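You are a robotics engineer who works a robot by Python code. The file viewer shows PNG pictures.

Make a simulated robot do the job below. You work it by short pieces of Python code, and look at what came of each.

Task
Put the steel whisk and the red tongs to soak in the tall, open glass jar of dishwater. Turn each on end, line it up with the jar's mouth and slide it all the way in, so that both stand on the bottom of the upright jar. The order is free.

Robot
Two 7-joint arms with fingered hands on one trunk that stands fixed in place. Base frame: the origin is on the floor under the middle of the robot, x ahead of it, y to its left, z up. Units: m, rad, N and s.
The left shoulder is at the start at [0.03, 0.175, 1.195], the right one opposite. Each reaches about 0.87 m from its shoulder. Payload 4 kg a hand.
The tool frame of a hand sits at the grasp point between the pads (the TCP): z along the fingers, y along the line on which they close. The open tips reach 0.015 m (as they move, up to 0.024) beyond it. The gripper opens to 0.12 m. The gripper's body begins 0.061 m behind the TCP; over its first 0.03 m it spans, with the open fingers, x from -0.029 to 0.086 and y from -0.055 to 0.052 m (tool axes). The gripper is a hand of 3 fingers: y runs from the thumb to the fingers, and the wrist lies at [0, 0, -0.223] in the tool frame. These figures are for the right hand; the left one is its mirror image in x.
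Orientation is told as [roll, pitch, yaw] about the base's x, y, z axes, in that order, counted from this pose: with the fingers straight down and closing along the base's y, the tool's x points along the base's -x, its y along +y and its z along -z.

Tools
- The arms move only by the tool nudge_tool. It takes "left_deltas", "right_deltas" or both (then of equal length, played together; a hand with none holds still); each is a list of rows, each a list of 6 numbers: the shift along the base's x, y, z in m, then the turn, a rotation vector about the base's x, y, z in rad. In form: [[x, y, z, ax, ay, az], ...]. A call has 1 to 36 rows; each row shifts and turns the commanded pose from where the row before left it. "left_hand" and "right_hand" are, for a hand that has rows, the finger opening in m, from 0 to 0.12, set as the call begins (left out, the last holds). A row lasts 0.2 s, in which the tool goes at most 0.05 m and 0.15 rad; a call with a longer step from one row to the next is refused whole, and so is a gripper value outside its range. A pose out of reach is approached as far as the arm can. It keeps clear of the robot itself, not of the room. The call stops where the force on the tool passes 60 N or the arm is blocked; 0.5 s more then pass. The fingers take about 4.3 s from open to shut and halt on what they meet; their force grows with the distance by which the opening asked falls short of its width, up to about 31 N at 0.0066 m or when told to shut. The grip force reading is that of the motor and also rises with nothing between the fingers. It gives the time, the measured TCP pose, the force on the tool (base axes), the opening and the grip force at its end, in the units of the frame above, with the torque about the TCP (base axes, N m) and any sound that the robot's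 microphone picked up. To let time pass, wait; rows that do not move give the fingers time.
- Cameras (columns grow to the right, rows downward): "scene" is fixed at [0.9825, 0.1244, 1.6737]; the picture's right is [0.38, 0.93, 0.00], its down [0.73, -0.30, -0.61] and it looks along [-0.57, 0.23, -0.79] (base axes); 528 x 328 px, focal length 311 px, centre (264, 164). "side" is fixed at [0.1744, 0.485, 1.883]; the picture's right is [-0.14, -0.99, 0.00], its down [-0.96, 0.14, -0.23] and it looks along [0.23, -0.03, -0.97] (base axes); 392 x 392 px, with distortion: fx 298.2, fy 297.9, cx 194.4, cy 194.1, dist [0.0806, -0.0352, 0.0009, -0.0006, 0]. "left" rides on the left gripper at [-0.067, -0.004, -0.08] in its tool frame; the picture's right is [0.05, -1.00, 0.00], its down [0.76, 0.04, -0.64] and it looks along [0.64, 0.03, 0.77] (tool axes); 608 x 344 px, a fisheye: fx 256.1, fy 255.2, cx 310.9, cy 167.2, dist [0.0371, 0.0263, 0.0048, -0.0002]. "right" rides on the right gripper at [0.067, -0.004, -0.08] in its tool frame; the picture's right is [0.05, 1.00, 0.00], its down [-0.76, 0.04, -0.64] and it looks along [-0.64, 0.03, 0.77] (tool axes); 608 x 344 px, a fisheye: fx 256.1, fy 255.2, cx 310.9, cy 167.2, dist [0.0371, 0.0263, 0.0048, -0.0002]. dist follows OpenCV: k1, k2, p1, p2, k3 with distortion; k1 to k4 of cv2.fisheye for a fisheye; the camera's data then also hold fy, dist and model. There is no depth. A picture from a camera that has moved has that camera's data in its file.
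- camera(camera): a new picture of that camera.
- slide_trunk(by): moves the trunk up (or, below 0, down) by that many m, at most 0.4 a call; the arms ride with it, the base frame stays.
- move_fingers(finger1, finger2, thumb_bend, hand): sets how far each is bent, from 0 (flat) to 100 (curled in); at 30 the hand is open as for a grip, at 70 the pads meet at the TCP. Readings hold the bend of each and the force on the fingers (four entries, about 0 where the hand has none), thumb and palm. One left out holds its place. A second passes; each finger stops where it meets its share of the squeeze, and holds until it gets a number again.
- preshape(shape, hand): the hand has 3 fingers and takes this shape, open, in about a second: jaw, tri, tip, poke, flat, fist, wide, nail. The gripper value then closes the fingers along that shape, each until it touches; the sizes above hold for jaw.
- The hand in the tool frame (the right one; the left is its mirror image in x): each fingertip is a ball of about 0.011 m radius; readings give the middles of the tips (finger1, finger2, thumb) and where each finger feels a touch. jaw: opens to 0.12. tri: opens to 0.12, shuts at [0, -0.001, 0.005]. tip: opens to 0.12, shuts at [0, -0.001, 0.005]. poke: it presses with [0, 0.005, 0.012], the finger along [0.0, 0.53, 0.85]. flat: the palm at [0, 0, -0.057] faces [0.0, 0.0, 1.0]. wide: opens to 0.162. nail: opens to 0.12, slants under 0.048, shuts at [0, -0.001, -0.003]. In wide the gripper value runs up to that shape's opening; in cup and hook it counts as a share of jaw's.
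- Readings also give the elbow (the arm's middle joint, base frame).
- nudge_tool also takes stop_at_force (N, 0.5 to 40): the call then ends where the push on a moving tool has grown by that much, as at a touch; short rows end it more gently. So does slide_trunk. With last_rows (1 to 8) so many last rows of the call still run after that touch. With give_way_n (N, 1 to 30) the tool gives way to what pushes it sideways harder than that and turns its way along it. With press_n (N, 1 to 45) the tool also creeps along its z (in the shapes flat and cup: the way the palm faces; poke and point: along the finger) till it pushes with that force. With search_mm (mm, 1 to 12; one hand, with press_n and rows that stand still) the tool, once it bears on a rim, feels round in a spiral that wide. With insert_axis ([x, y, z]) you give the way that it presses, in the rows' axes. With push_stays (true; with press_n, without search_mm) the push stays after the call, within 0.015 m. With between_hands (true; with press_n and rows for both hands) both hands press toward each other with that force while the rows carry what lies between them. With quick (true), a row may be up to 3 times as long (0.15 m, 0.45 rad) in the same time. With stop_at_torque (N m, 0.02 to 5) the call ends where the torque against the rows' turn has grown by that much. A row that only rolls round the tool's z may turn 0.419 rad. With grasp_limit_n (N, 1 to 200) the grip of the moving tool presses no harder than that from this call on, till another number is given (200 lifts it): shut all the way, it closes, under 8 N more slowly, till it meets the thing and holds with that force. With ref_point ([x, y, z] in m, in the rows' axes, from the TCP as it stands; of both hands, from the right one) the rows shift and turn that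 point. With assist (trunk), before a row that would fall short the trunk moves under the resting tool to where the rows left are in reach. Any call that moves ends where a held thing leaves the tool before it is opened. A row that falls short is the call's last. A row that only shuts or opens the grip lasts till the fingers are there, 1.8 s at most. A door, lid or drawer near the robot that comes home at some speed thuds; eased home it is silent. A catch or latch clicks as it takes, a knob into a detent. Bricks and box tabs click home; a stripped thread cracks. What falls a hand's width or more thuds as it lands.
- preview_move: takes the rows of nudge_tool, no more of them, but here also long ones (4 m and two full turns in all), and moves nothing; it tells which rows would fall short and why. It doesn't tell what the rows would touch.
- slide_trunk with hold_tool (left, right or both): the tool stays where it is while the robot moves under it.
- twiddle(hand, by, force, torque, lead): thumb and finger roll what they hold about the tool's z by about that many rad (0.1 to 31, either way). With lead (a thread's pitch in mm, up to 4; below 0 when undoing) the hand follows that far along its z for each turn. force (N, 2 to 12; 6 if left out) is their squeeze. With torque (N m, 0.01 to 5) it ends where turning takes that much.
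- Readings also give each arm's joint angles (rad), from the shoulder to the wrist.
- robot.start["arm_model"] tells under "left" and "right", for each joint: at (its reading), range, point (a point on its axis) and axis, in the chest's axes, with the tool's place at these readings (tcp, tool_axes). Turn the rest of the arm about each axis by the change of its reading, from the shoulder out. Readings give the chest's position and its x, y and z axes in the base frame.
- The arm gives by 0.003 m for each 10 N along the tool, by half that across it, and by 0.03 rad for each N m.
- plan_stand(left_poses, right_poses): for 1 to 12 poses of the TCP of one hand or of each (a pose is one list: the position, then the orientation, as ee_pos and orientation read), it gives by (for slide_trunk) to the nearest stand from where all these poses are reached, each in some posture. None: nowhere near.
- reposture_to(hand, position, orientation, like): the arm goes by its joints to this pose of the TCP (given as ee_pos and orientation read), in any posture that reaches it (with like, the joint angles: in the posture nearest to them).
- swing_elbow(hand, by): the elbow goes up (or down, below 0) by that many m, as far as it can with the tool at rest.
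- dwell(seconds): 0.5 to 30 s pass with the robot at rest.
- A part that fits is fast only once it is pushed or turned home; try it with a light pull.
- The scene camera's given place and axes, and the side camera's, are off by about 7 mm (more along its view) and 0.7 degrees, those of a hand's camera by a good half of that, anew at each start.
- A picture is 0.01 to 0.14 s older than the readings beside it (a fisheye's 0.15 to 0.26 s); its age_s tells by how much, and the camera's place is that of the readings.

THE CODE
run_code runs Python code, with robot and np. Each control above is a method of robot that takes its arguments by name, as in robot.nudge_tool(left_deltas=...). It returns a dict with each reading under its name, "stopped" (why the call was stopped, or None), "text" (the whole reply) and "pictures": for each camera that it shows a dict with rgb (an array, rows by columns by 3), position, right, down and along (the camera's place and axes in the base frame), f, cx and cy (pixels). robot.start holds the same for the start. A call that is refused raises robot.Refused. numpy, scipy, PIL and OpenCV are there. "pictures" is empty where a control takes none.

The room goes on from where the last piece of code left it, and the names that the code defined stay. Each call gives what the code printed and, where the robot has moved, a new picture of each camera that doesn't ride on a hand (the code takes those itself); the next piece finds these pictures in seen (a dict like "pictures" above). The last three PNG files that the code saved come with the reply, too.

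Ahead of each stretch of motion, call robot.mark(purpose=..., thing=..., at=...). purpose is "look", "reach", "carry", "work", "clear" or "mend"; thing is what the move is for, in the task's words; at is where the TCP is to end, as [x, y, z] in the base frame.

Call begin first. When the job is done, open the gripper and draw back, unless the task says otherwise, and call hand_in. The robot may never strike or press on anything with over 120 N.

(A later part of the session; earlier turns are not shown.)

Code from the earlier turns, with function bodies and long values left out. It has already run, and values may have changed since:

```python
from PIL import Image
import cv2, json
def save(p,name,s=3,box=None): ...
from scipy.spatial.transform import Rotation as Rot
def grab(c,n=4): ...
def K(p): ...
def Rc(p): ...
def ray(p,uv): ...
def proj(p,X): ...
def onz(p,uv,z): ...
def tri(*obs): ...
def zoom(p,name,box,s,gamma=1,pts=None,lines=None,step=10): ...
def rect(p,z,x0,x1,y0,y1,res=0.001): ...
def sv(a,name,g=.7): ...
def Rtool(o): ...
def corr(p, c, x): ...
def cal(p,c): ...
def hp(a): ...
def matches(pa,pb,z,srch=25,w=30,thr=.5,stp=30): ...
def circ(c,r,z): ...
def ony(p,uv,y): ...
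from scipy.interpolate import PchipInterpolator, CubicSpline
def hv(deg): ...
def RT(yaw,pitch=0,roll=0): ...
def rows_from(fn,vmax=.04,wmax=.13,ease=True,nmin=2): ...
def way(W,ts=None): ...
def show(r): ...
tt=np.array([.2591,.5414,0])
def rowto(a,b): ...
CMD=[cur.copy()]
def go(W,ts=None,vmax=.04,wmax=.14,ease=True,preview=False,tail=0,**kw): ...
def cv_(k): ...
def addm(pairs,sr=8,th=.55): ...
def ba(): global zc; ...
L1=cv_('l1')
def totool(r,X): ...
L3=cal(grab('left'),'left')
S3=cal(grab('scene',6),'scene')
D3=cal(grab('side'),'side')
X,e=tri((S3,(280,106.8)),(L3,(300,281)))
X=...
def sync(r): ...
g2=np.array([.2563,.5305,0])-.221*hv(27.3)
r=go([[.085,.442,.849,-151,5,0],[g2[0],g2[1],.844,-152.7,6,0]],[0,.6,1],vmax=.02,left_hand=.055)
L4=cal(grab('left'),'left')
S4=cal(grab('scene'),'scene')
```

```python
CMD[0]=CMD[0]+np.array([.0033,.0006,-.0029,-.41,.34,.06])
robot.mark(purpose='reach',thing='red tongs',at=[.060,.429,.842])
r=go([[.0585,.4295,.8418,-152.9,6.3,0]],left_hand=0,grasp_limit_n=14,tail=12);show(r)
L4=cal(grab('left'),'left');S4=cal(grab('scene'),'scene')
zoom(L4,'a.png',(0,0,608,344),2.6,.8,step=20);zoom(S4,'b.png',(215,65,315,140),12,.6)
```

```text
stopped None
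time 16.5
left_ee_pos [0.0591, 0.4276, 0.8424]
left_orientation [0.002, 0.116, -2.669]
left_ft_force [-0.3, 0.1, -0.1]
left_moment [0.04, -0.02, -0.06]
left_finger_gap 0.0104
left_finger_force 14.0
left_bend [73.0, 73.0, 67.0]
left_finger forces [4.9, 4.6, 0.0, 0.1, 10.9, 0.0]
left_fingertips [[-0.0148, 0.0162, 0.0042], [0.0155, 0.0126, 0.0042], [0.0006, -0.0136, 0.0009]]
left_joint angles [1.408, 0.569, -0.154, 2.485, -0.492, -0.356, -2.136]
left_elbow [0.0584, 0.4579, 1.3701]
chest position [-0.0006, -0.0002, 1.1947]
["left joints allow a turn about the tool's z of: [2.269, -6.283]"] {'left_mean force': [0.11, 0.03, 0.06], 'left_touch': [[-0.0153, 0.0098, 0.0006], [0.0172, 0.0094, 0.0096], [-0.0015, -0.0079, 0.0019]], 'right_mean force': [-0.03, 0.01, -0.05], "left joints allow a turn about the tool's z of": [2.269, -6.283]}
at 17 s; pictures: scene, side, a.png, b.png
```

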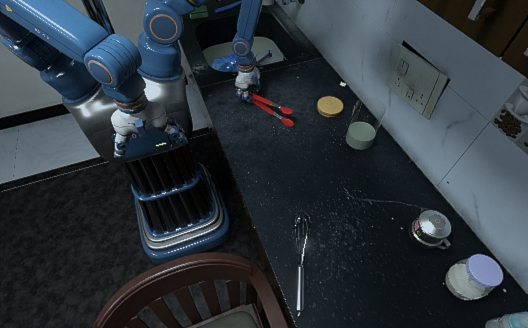

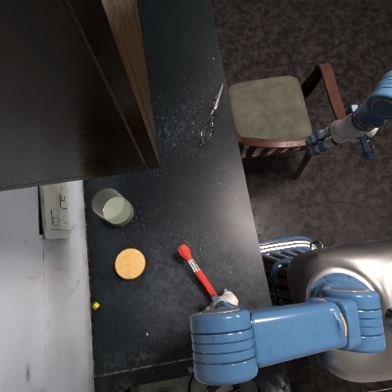

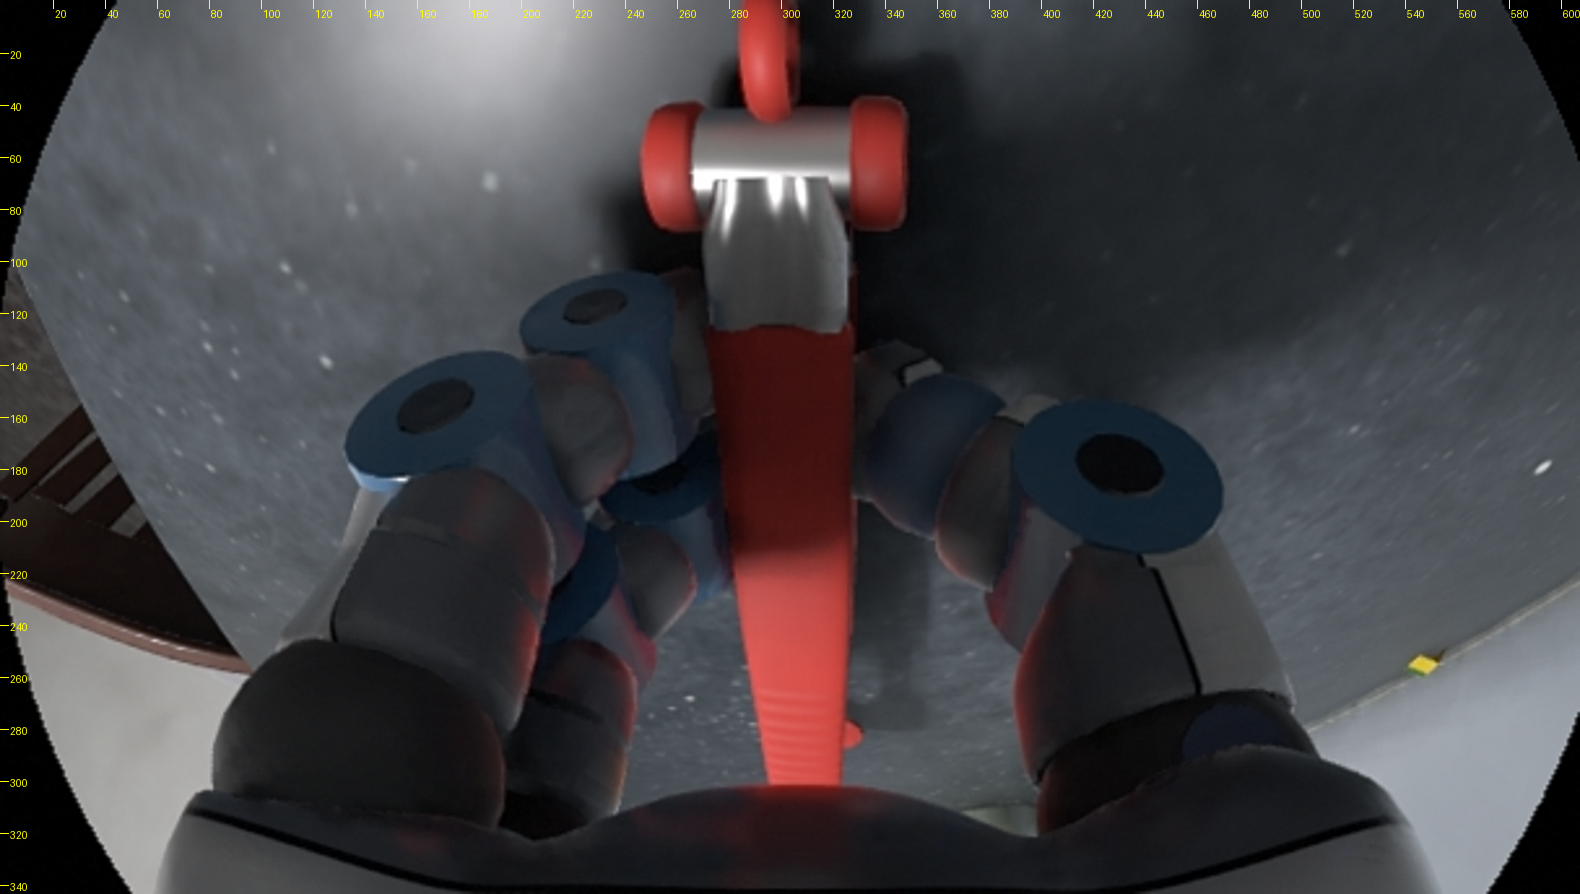

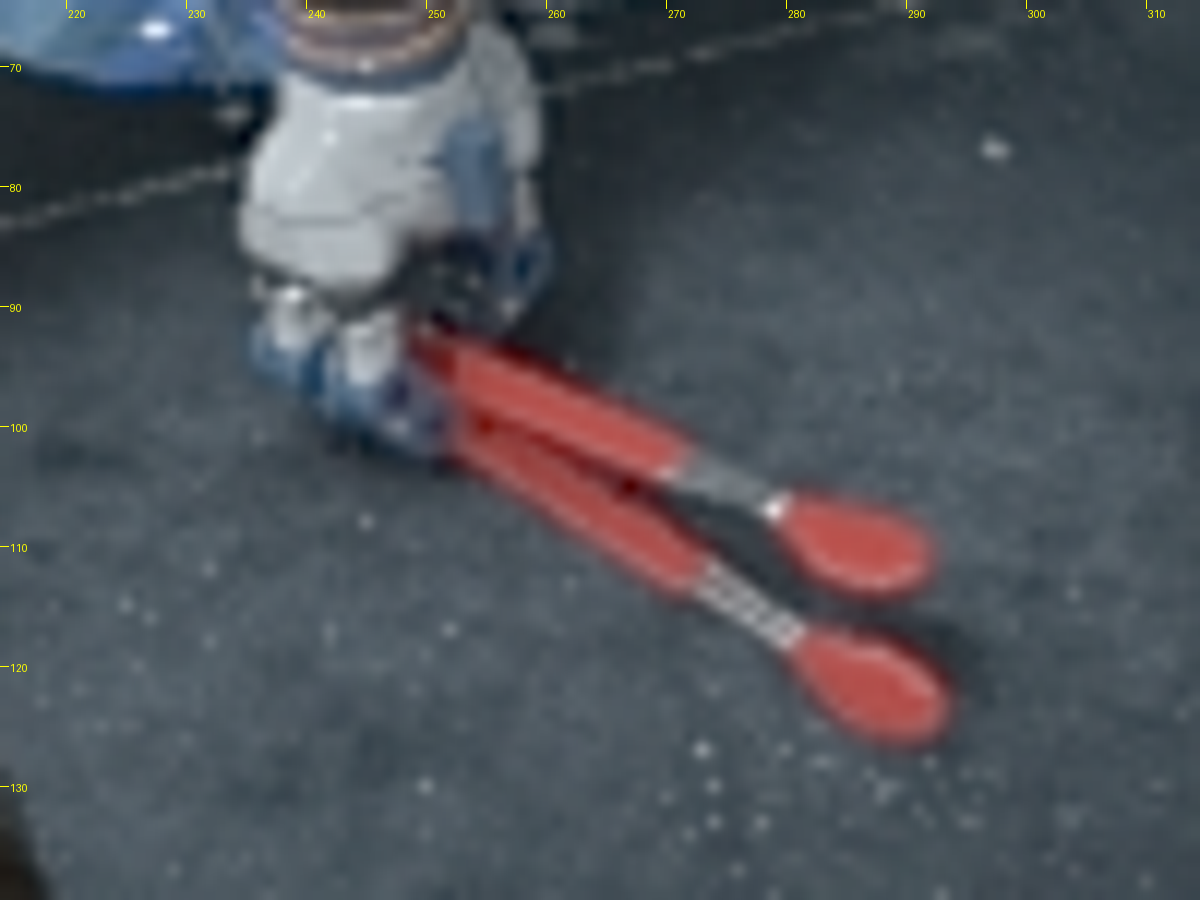

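```python
robot.mark(purpose='carry',thing='red tongs',at=[.41,.72,1.24])
r=go([[.062,.431,.875,-152,5,0],[.09,.44,.94,-135,0,0]],[0,.45,1],vmax=.025,wmax=.1);show(r)
L4=cal(grab('left'),'left');S4=cal(grab('scene'),'scene')
zoom(L4,'a.png',(0,0,608,344),2,.8,step=20);zoom(S4,'b.png',(225,50,325,125),10,.6)
go([[.16,.47,1.04,-78,-13,0],[.245,.53,1.135,-15,-40,0],[.335,.62,1.22,28,-73,0],[.405,.715,1.245,45,-90,0]],preview=True)
```

```text
stopped None
time 18.3
left_ee_pos [0.0902, 0.4391, 0.9397]
left_orientation [-0.003, 0.001, -2.354]
left_ft_force [0.1, -0.2, -0.5]
left_moment [-0.12, 0.09, 0.02]
left_finger_gap 0.0105
left_finger_force 13.3
left_bend [73.0, 73.0, 67.0]
left_finger forces [5.8, 5.1, 0.0, 0.1, 12.7, 0.0]
left_fingertips [[-0.0165, 0.0146, 0.0027], [0.0155, 0.0126, 0.0042], [0.0006, -0.0136, 0.0009]]
left_joint angles [1.138, 0.194, -0.218, 2.498, -0.307, 0.117, -1.829]
left_elbow [0.0629, 0.3734, 1.4664]
chest position [-0.0006, -0.0001, 1.1947]
["left joints allow a turn about the tool's z of: [2.094, -6.283]"] {'left_touch': [[-0.0157, 0.0095, 0.0041], [0.0145, 0.0105, 0.0029], [-0.002, -0.0084, 0.0027]], "left joints allow a turn about the tool's z of": [2.094, -6.283]}
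28 every row is in reach
left fingertips at the last pose, as now bent (base frame): [[0.396, 0.727, 1.261], [0.398, 0.726, 1.23], [0.414, 0.706, 1.245]]
at 18 s; pictures: scene, side, a.png, b.png
```

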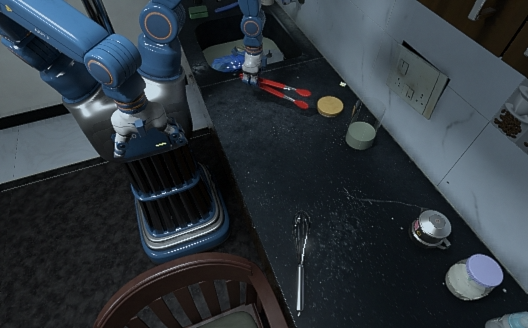

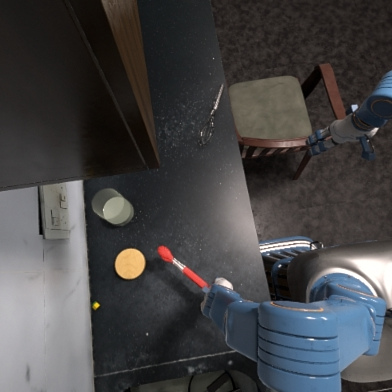

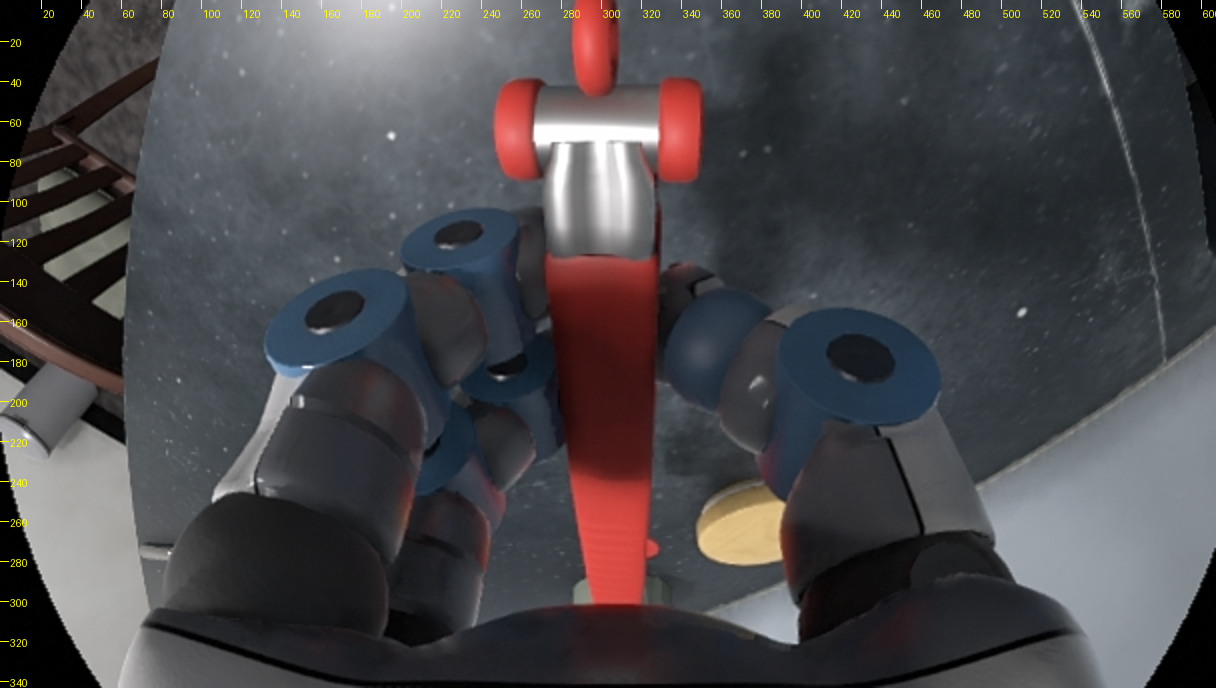

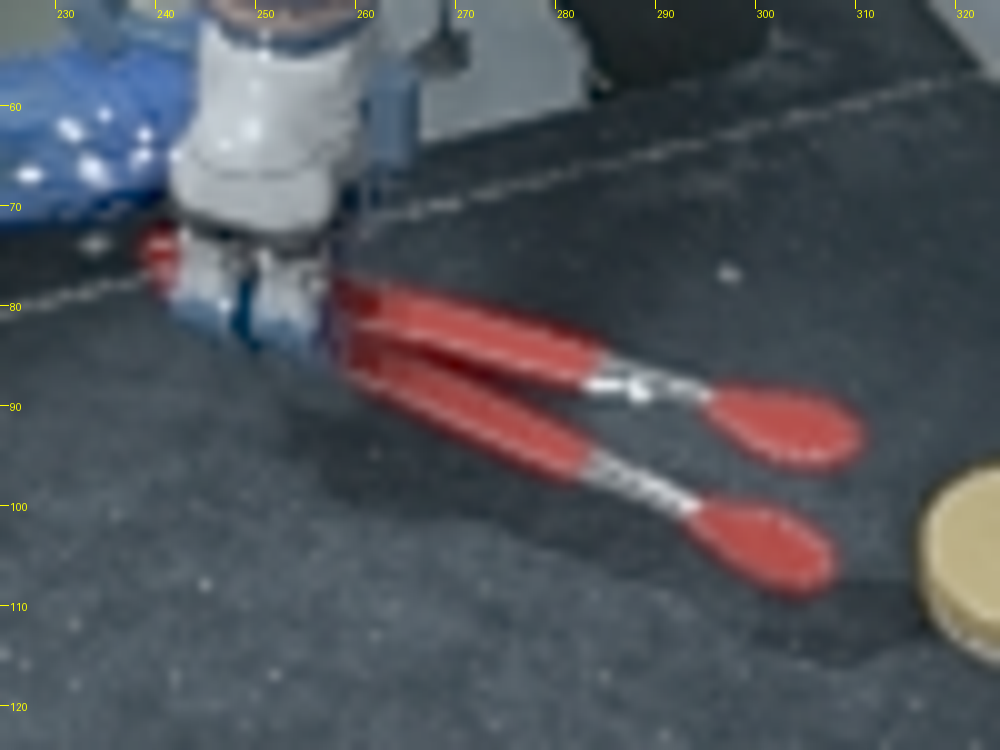

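```python
D4=cal(grab('side'),'side')
def redmask(p):
    a=p['rgb'];return (a[...,0]-np.maximum(a[...,1],a[...,2]))
m=redmask(D4)>45;ys,xs=np.nonzero(m[235:275,150:185]);xs=xs+150;ys=ys+235
d=np.array([-.77,-.63]);k=np.c_[xs,ys]@d;sel=k>k.max()-6;c=np.c_[xs,ys][sel].mean(0);c=c+d*(k.max()+.3-c@d);print(c)
X,e=tri((S4,(310.4,93.8)),(D4,c));print(X,e,totool(r,X))
Wc=[[.16,.47,1.04,-65,-13,0],[.25,.53,1.135,8,-40,0],[.345,.63,1.225,62,-75,0],[.409,.717,1.245,85,-90,0]]
rows=rows_from(way([CMD[0]]+Wc),.04,.14);pv=robot.preview_move(left_deltas=rows)['text'];print(len(rows),pv)
f=way([CMD[0]]+Wc)
for u in np.linspace(0,1,11): p,R=f(u);print(p+.225*R[:,0],p-.223*R[:,2])
if pv.startswith('every'):
    r=go(Wc);show(r)
    S5=cal(grab('scene',6),'scene');D5=cal(grab('side',6),'side');L5=cal(grab('left'),'left')
    zoom(S5,'a.png',(325,10,425,160),7,.7);zoom(D5,'b.png',(60,140,170,235),9,.7);zoom(L5,'c.png',(0,0,608,344),2,.8,step=20)
```

```text
[157.7896 246.6157]
[0.2553 0.5862 0.9586] [0.0002, 0.0002] [ 0.2208  0.0131 -0.0187]
32 every row is in reach
left fingertips at the last pose, as now bent (base frame): [[0.394, 0.721, 1.262], [0.396, 0.721, 1.231], [0.421, 0.716, 1.246]]
[0.2491 0.5991 0.94  ] [0.09  0.44  1.163]
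[0.1827 0.6632 0.9659] [0.1201 0.4628 1.2031]
[0.1031 0.6802 0.9829] [0.1376 0.4988 1.2403]
[0.0389 0.6443 0.9933] [0.1346 0.5293 1.2726]
[0.0253 0.5693 0.9927] [0.1147 0.5371 1.2949]
[0.0793 0.506  0.9904] [0.1081 0.5101 1.3058]
[0.1802 0.4965 0.9932] [0.1365 0.4684 1.3057]
[0.2826 0.5466 1.0035] [0.2061 0.4404 1.292 ]
[0.3441 0.6088 1.0103] [0.2789 0.445  1.2735]
[0.3838 0.6684 1.0166] [0.3441 0.4654 1.2566]
[0.409 0.717 1.02 ] [0.3896 0.4948 1.245 ]
stopped None
time 26.5
left_ee_pos [0.407, 0.7179, 1.2435]
left_orientation [-2.815, -1.566, -1.988]
left_ft_force [0.3, -0.3, -0.6]
left_moment [0.0, -0.05, -0.03]
left_finger_gap 0.009
left_finger_force 14.1
left_bend [73.0, 74.0, 68.0]
left_finger forces [6.2, 5.8, 0.0, 0.1, 18.2, 0.1]
left_fingertips [[-0.0137, 0.0154, 0.0031], [0.0158, 0.012, 0.0043], [-0.0001, -0.0133, 0.0019]]
left_joint angles [-1.698, -0.744, -1.974, 1.676, 0.447, -1.511, 0.365]
left_elbow [0.0913, 0.4735, 1.3368]
chest position [-0.0004, -0.0001, 1.1942]
["left joints allow a turn about the tool's z of: [3.665, -3.316]"] {'left_touch': [[-0.0157, 0.0103, 0.0027], [0.0139, 0.0103, 0.006], [-0.0015, -0.0084, 0.0026]], "left joints allow a turn about the tool's z of": [3.665, -3.316]}
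at 26 s; pictures: scene, side, a.png, b.png, c.png
```

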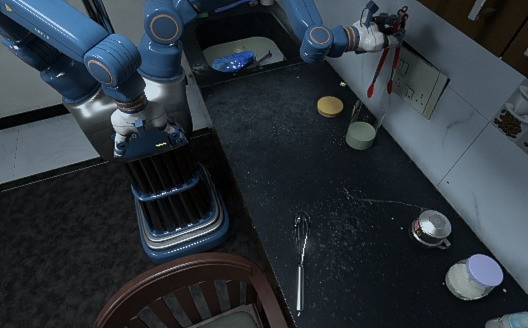

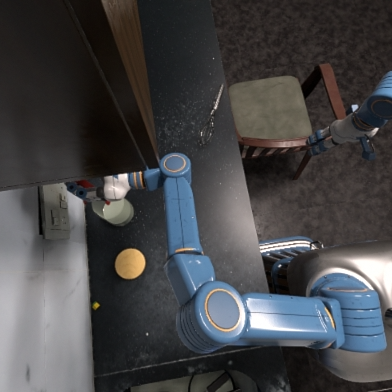

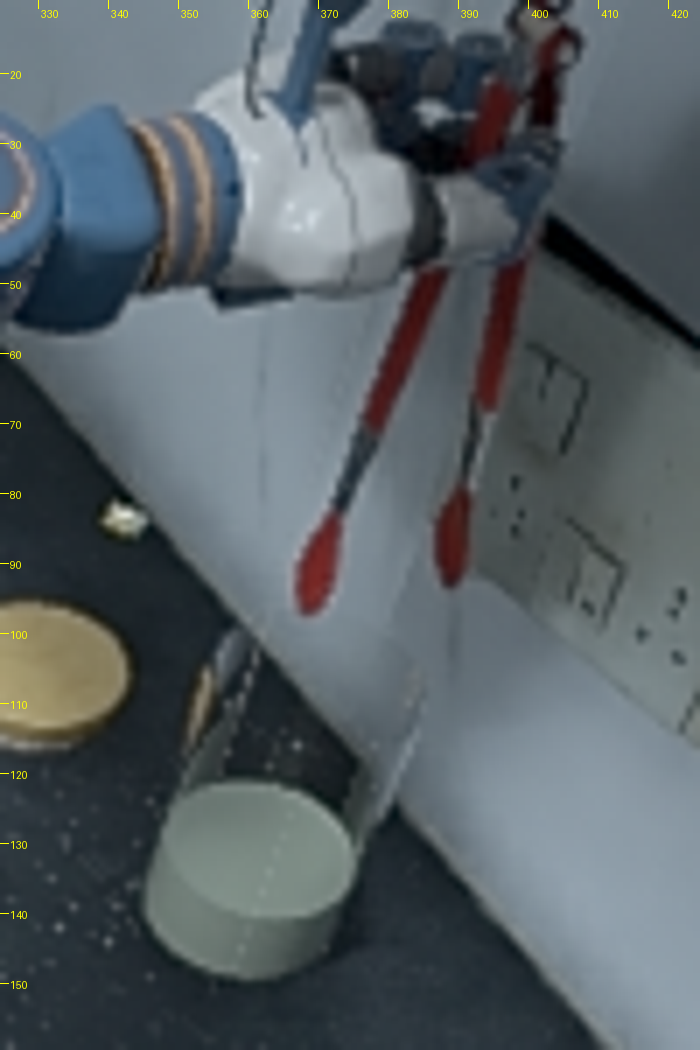

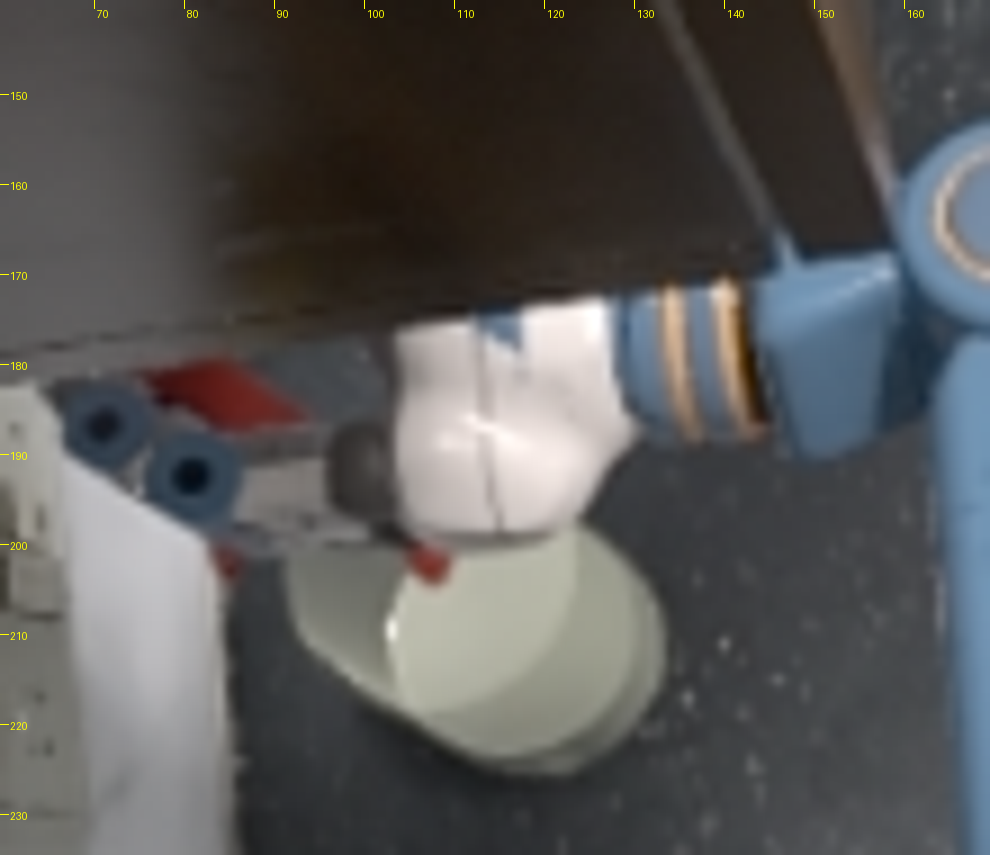

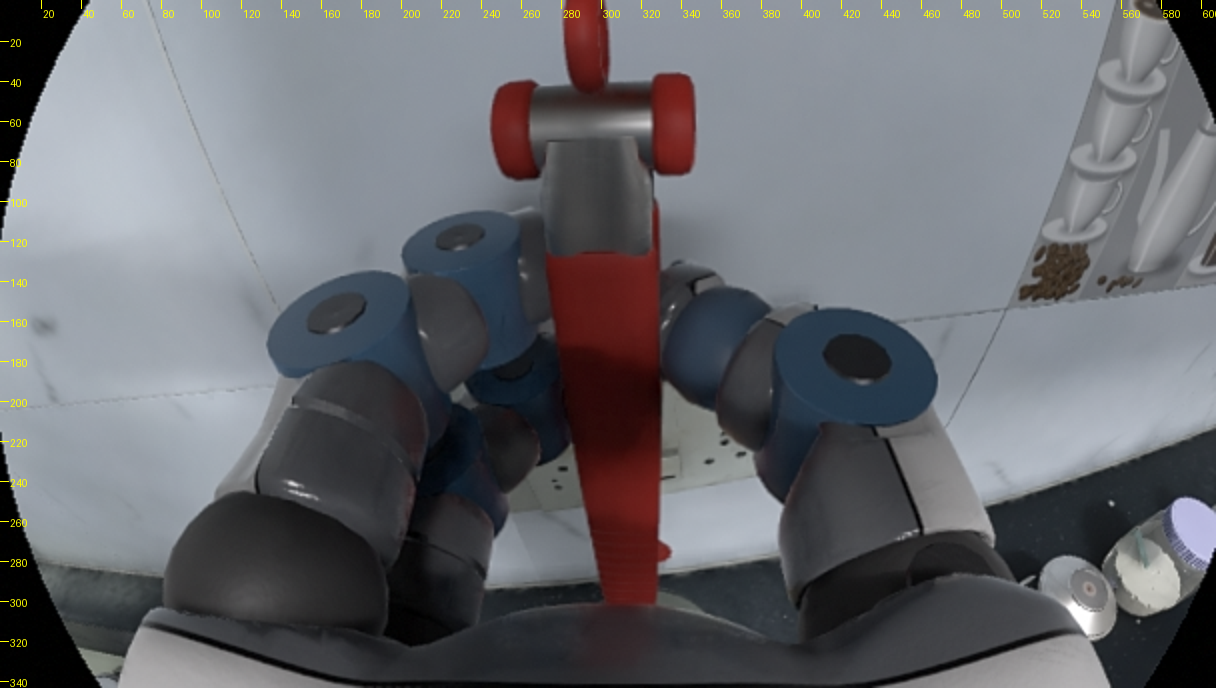

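```python
T1,e=tri((S5,(368.7,97.2)),(D5,(108.3,202.8)));print(T1,e,totool(r,T1))
T2,e=tri((S5,(388.8,93.3)),(D5,(85.4,203)));print(T2,e,totool(r,T2))
print(np.linalg.norm(T1-T2),(T1+T2)/2,totool(r,(T1+T2)/2))
for uv in [(368.7,97.2),(388.8,93.3)]: print(onz(S5,uv,1.021))
for uv in [(108.3,202.8),(85.4,203)]: print(onz(D5,uv,1.021))
J=np.array([.4094,.7203])
cs=np.vstack([circ(J,.0455,.872),circ(J,.0465,.986)])
def paddle(T,H,wd):
    u=(H-T)/np.linalg.norm(H-T);t=np.linspace(0,2*np.pi,24)
    return T+np.outer(.026*(1-np.cos(t)),u)+np.outer(.0175*np.sin(t)*(1+.2*np.cos(t)),wd)
Rn=Rtool(r['left_orientation']);H=np.array(r['left_ee_pos'])+Rn@[-.04,0,.002]
cs=np.vstack([cs,paddle(T1,H,Rn[:,1]),paddle(T2,H,Rn[:,1])])
ims=[zoom(S5,None,(340,75,400,155),11,.7,pts=proj(S5,cs)),zoom(D5,None,(75,160,140,240),11,.7,pts=proj(D5,cs))]
Image.fromarray(np.hstack([np.array(i) for i in ims])).save('a.png')
```

```text
[0.4001 0.7079 1.0209] [0.0011, 0.0011] [ 0.2225  0.0063 -0.0116]
[0.41   0.7736 1.0234] [0.0022, 0.0022] [0.2203 0.0024 0.0548]
0.06649154834372387 [0.405  0.7408 1.0222] [0.2214 0.0044 0.0216]
[0.4004 0.7091 1.021 ]
[0.4081 0.7787 1.021 ]
[0.3995 0.7069 1.021 ]
[0.4094 0.7724 1.021 ]
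at 26 s; pictures: a.png
```

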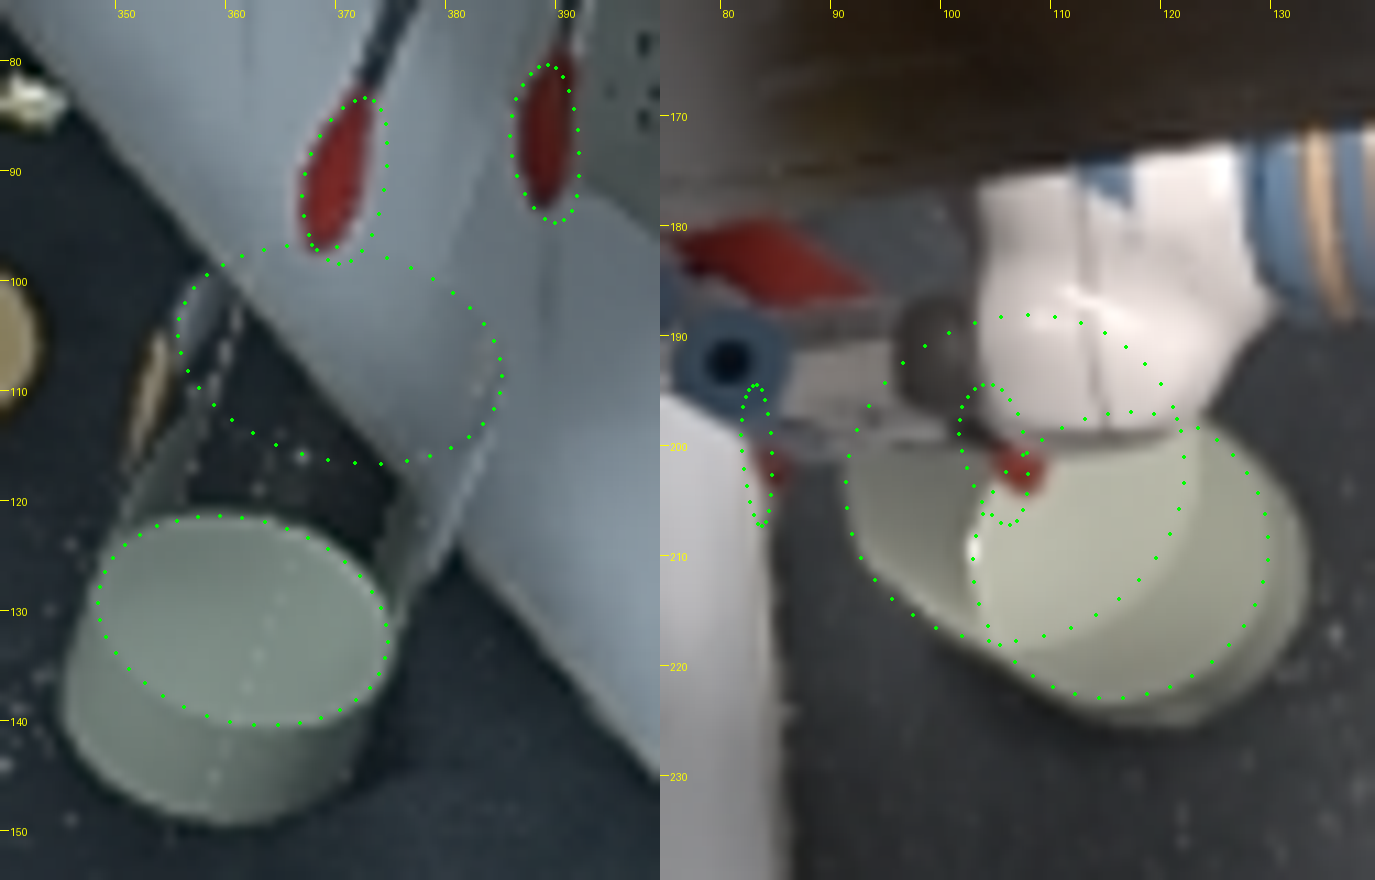

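```python
from scipy.spatial.transform import Slerp
C={'p':CMD[0][:3].copy(),'R':RT(*CMD[0][3:])}
def path2(W,off=np.zeros(3),ts=None):
    Ps=[C['p']+C['R']@off]+[np.array(w[0],float) for w in W];Rs=[C['R']]+[w[1] for w in W]
    ts=np.linspace(0,1,len(Ps)) if ts is None else ts
    f=PchipInterpolator(ts,np.array(Ps));rv=PchipInterpolator(ts,np.array([Rot.from_matrix(R@Rs[0].T).as_rotvec() for R in Rs]))
    def fn(u):
        R=Rot.from_rotvec(rv(u)).as_matrix()@Rs[0];return f(u)-R@off,R
    return fn
def go2(W,off=np.zeros(3),ts=None,vmax=.04,wmax=.14,ease=True,tail=0,preview=False,**kw):
    fn=path2(W,off,ts);rows=rows_from(fn,vmax,wmax,ease)+[[0.]*6]*tail
    if preview:
        t=robot.preview_move(left_deltas=rows)['text'];print(len(rows),t);return t.startswith('every')
    r=robot.nudge_tool(left_deltas=rows,**kw)
    C['p'],C['R']=fn(1.)
    if r['stopped']:
        print('STOPPED',r['stopped']);C['p']=np.array(r['left_ee_pos']);C['R']=Rtool(r['left_orientation'])
    return r
def at(r,off): return np.array(r['left_ee_pos'])+Rtool(r['left_orientation'])@off
toff=np.array([.221,.004,.0205])
Rv=RT(85,-86)
robot.mark(purpose='carry',thing='red tongs',at=[.44,.715,1.047])
r=go2([([J[0]+.001,J[1],1.0],Rv)],toff,vmax=.012,wmax=.04);print(at(r,toff))
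def look(off=None):
    global S5,D5
    S5=cal(grab('scene',4),'scene');D5=cal(grab('side',4),'side')
    cs=circ(J,.045,.986)
    if off is not None: cs=np.vstack([cs,at(r,off)])
    ims=[zoom(S5,None,(325,55,415,160),9,.7,pts=proj(S5,cs)),zoom(D5,None,(65,140,155,245),9,.7,pts=proj(D5,cs))]
    Image.fromarray(np.hstack([np.array(i) for i in ims])).save('a.png')
look(toff)
```

```text
[0.4085 0.7212 1.0024]
at 28 s; pictures: scene, side, a.png
```

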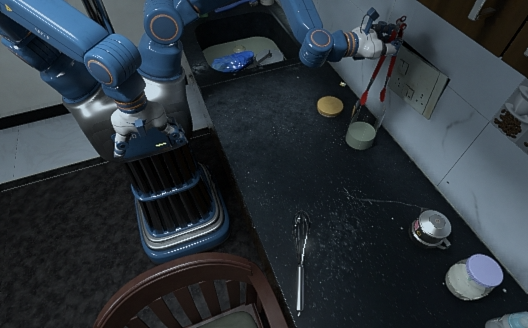

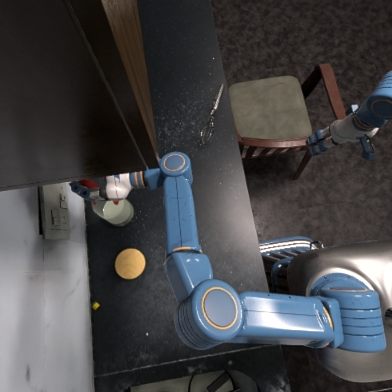

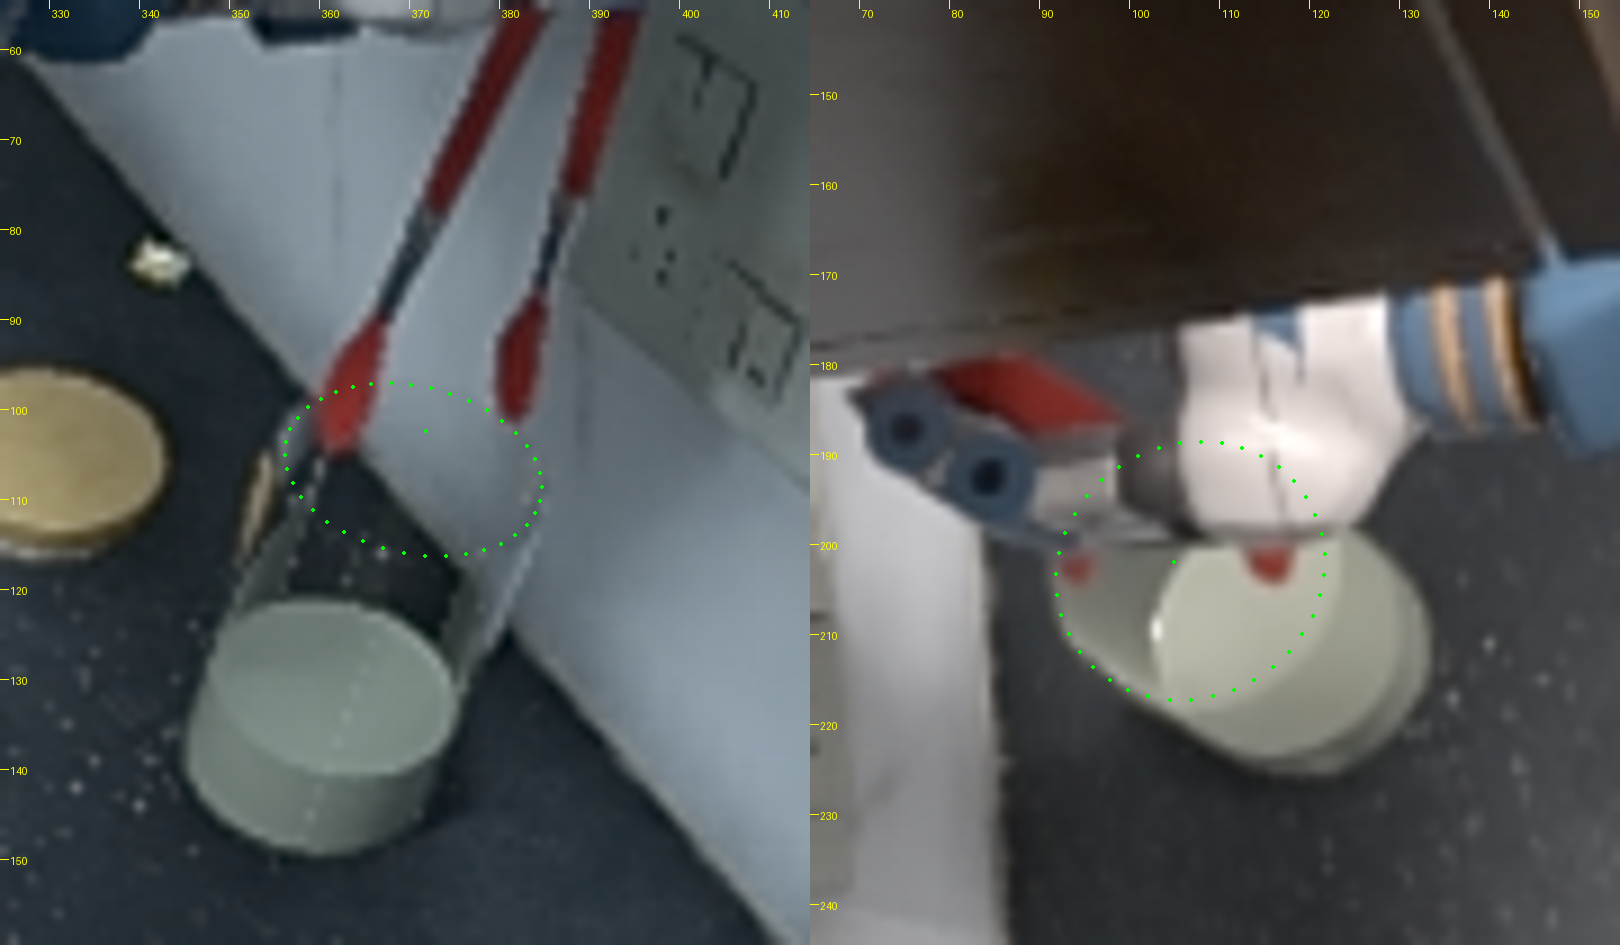

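```python
def rot(ax,deg): return Rot.from_rotvec(np.array(ax)*np.radians(deg)).as_matrix()
Rl=rot(hv(84),6.5)@Rv
r=go2([([J[0]+.002,J[1]-.0005,.93],rot(hv(84),1)@Rv),([J[0]+.005,J[1]-.001,.85],Rl)],toff,vmax=.006,wmax=.03,ease=False,stop_at_force=3);print(at(r,toff),r['left_ft_force'],r['left_moment'])
if not r['stopped']:
    r=go2([([J[0]+.005,J[1]-.001,.824],Rl)],toff,vmax=.002,wmax=.03,ease=False,stop_at_force=2);print(at(r,toff))
show(r);look(toff)
```

```text
STOPPED stopped in row 5 (left hand): the force on the tool changed by as much as was asked; the commanded pose now lies on the row's line, as far along as the tool got
[0.4114 0.72   0.9801] [0.0, -0.2, -0.5] [0.01, 0.0, -0.04]
stopped stopped in row 5 (left hand): the force on the tool changed by as much as was asked; the commanded pose now lies on the row's line, as far along as the tool got
time 29.9
left_ee_pos [0.4151, 0.7146, 1.202]
left_orientation [0.008, -1.501, 1.473]
left_ft_force [0.0, -0.2, -0.5]
left_moment [0.01, 0.0, -0.04]
left_finger_gap 0.0093
left_finger_force 14.2
left_bend [73.0, 74.0, 68.0]
left_finger forces [6.3, 5.7, 0.0, 0.1, 17.1, 0.0]
left_fingertips [[-0.0137, 0.0154, 0.0031], [0.0147, 0.0139, 0.0041], [-0.0001, -0.0133, 0.0019]]
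left_joint angles [-1.723, -0.815, -1.986, 1.67, 0.456, -1.525, 0.367]
left_elbow [0.1019, 0.4806, 1.3144]
chest position [-0.0004, -0.0002, 1.1942]
["left joints allow a turn about the tool's z of: [3.665, -3.316]", "stopped in row 5 (left hand): the force on the tool changed by as much as was asked; the commanded pose now lies on the row's line, as far along as the tool got"] {'left_touch': [[-0.0164, 0.0097, 0.0028], [0.0113, 0.0089, 0.0103], [-0.001, -0.0084, 0.004]], "left joints allow a turn about the tool's z of": [3.665, -3.316], 'stopped in row 5 (left hand)': "the force on the tool changed by as much as was asked; the commanded pose now lies on the row's line, as far along as the tool got"}
at 30 s; pictures: scene, side, a.png
```

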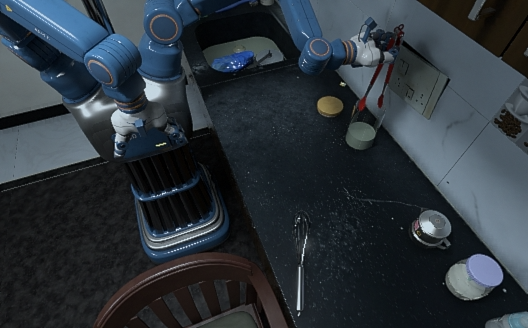

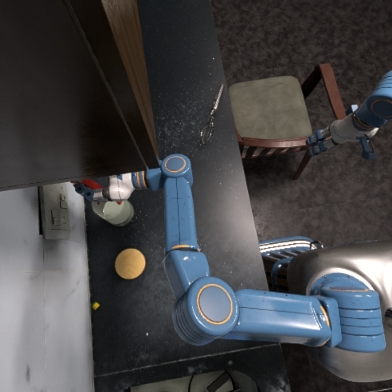

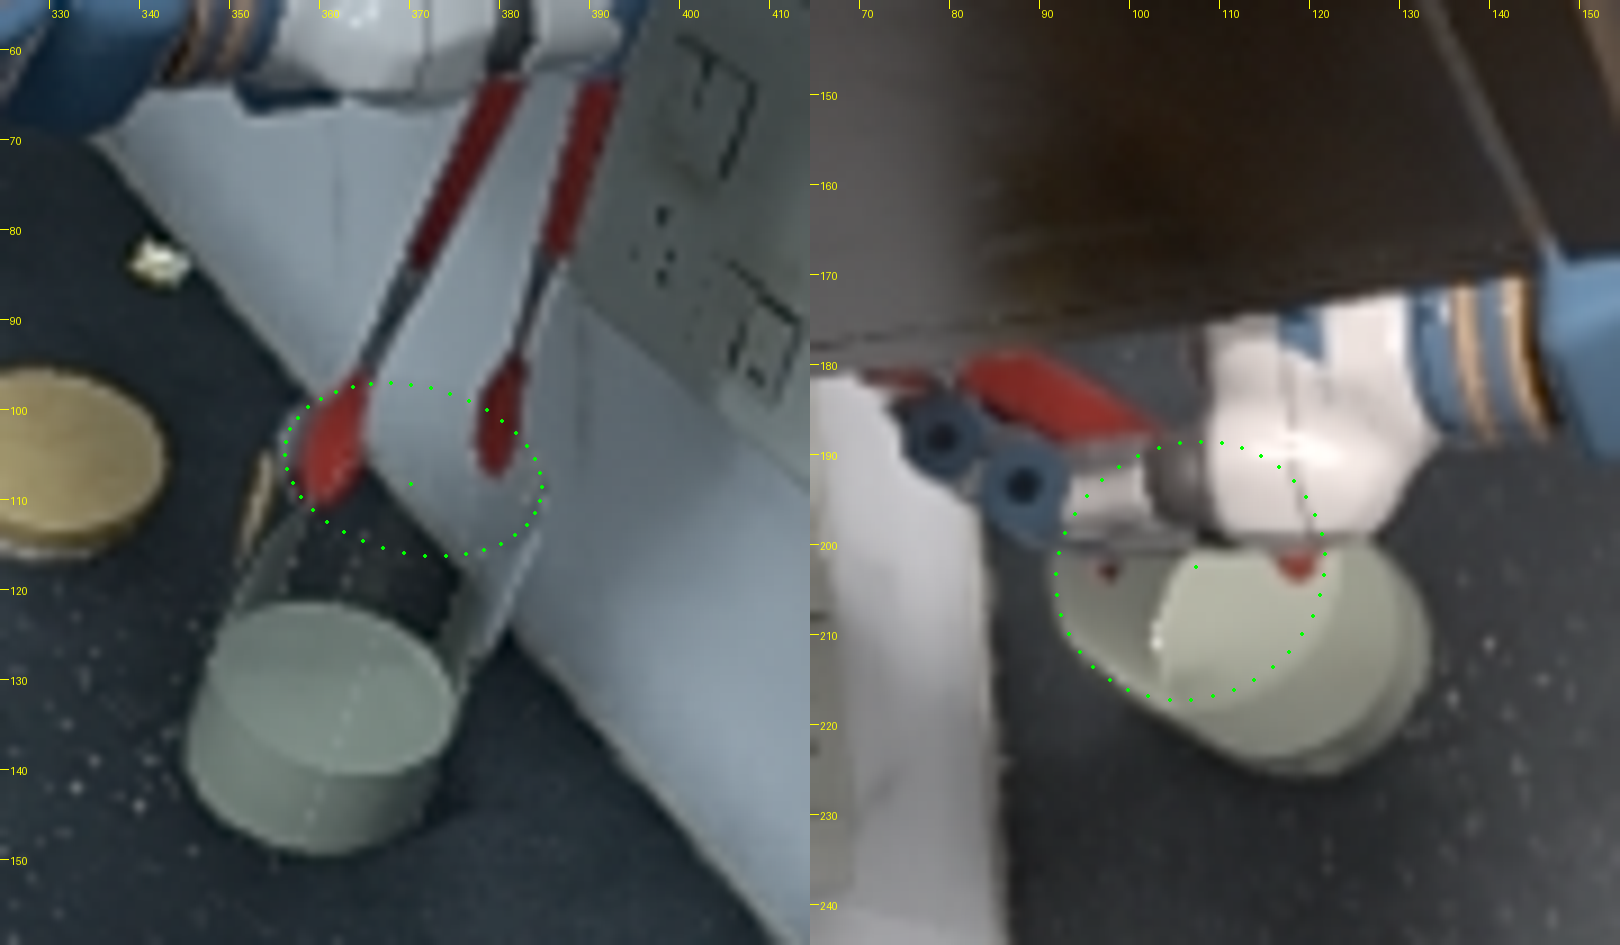

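```python
S6=cal(grab('scene',8),'scene');D6=cal(grab('side',8),'side');R6=cal(grab('right',4),'right')
cs=np.vstack([circ(J,.0475,.8255)[::2],circ(J,.0465,.986)[::2]])
a=np.hstack([np.array(zoom(p,None,(340,90,392,155),12,.7,pts=proj(p,cs))) for p in (cv_('scene1'),S6)])
b=np.hstack([np.array(zoom(p,None,(86,182,138,230),12,.7,pts=proj(p,cs))) for p in (cv_('side1'),D6)])
Image.fromarray(np.vstack([a,b])).save('a.png')
for A,B,bx in [(cv_('scene1'),S6,(340,132,380,155)),(cv_('side1'),D6,(108,208,138,230)),(cv_('side1'),D6,(88,206,101,222))]:
    f=lambda p:p['rgb'][bx[1]:bx[3],bx[0]:bx[2]].mean(2).astype(np.float32)
    print(cv2.findTransformECC(f(A),f(B),np.eye(2,3,dtype=np.float32),cv2.MOTION_TRANSLATION,(3,100,1e-5),None,1))
```

```text
(0.9958267759670465, array([[ 1.    ,  0.    ,  0.0694],
       [ 0.    ,  1.    , -0.0266]], dtype=float32))
(0.983624721800754, array([[ 1.    ,  0.    ,  0.2598],
       [ 0.    ,  1.    , -0.0808]], dtype=float32))
(0.9953897001713687, array([[ 1.    ,  0.    , -0.1505],
       [ 0.    ,  1.    , -0.0674]], dtype=float32))
at 30 s; pictures: a.png
```

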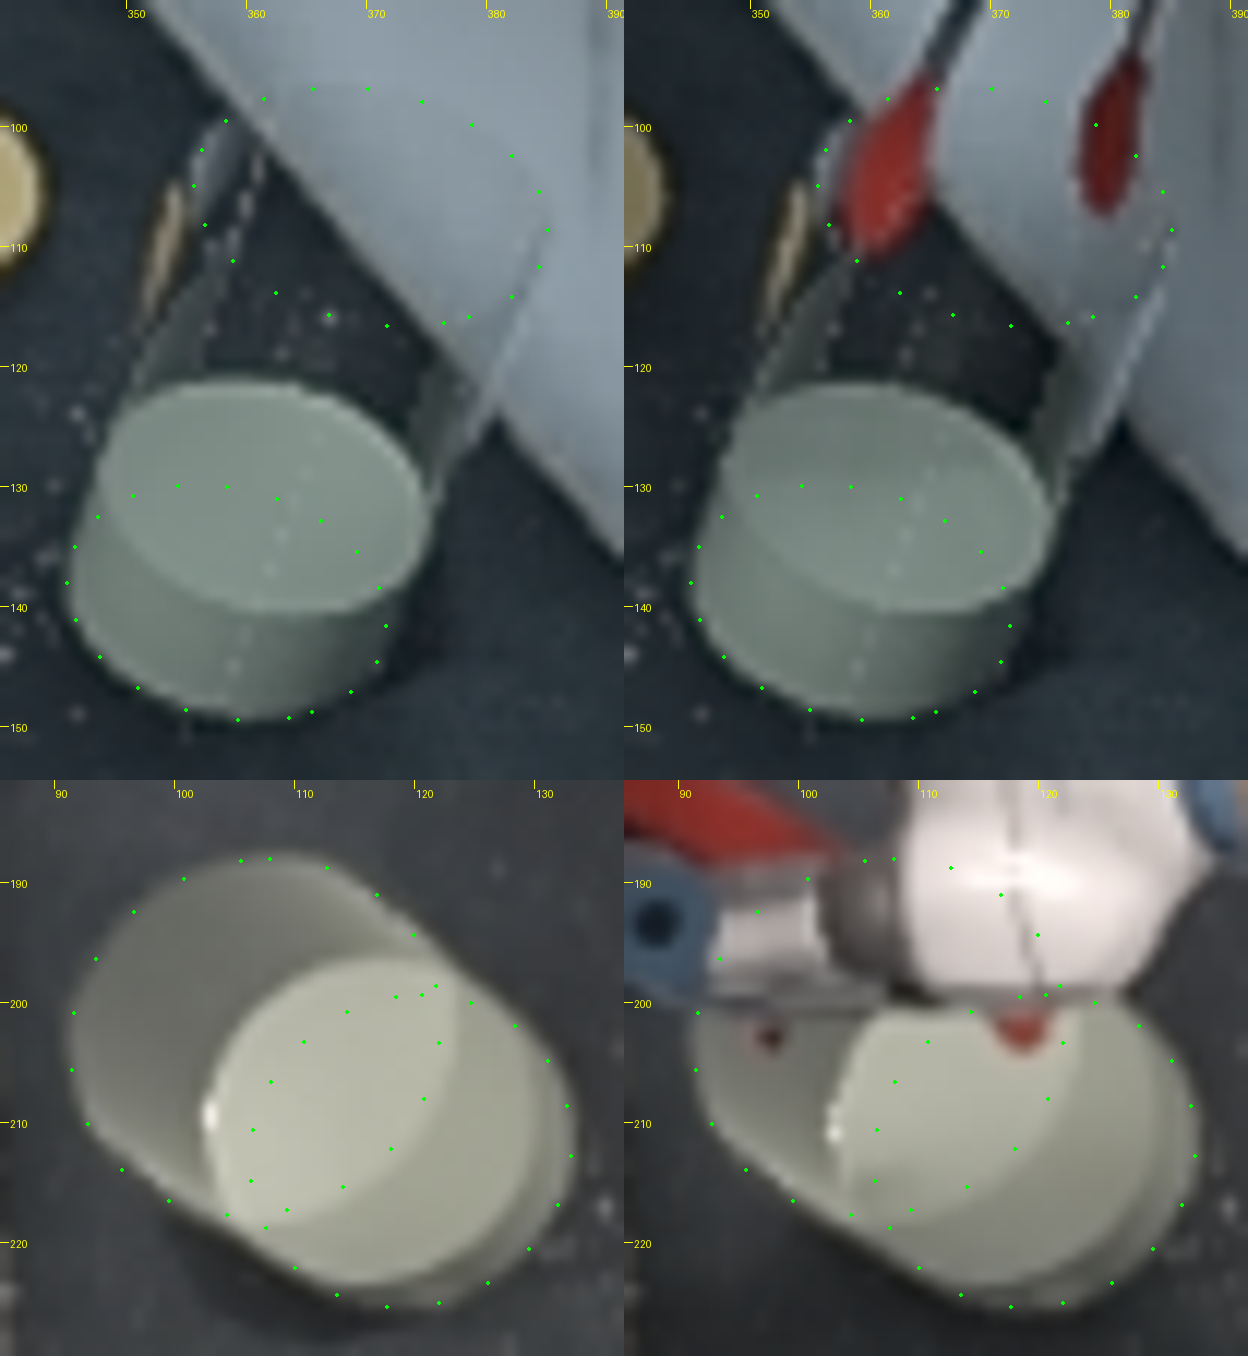

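```python
r=go2([([J[0]+.001,J[1]-.0005,.93],rot(hv(84),1)@Rv),([J[0]+.004,J[1]-.001,.85],Rl)],toff,[0,.4,1],vmax=.005,wmax=.03,ease=False,stop_at_force=4);print(at(r,toff),r['left_ft_force'],r['left_moment'])
if not r['stopped']:
    r=go2([([J[0]+.004,J[1]-.001,.824],Rl)],toff,vmax=.002,wmax=.03,ease=False,stop_at_force=3);print(at(r,toff))
show(r);look(toff)
```

```text
STOPPED stopped in row 2 (left hand): the force on the tool changed by as much as was asked; the commanded pose now lies on the row's line, as far along as the tool got
[0.4106 0.7192 0.9781] [0.7, -0.1, -1.3] [0.02, -0.02, 0.02]
stopped stopped in row 2 (left hand): the force on the tool changed by as much as was asked; the commanded pose now lies on the row's line, as far along as the tool got
time 30.9
left_ee_pos [0.4141, 0.7136, 1.2]
left_orientation [-0.001, -1.502, 1.48]
left_ft_force [0.7, -0.1, -1.3]
left_moment [0.02, -0.02, 0.02]
left_finger_gap 0.0093
left_finger_force 14.2
left_bend [73.0, 74.0, 68.0]
left_finger forces [6.5, 5.3, 0.0, 0.0, 17.0, 0.0]
left_fingertips [[-0.0157, 0.0154, 0.0038], [0.0147, 0.0139, 0.0041], [-0.0001, -0.0133, 0.0019]]
left_joint angles [-1.721, -0.819, -1.986, 1.67, 0.452, -1.527, 0.368]
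left_elbow [0.0984, 0.482, 1.3147]
chest position [-0.0006, -0.0004, 1.1942]
["left joints allow a turn about the tool's z of: [3.665, -3.316]", "stopped in row 2 (left hand): the force on the tool changed by as much as was asked; the commanded pose now lies on the row's line, as far along as the tool got"] {'left_touch': [[-0.0157, 0.01, 0.0027], [0.0113, 0.0093, 0.0084], [-0.001, -0.0083, 0.0025]], "left joints allow a turn about the tool's z of": [3.665, -3.316], 'stopped in row 2 (left hand)': "the force on the tool changed by as much as was asked; the commanded pose now lies on the row's line, as far along as the tool got"}
at 31 s; pictures: scene, side, a.png
```

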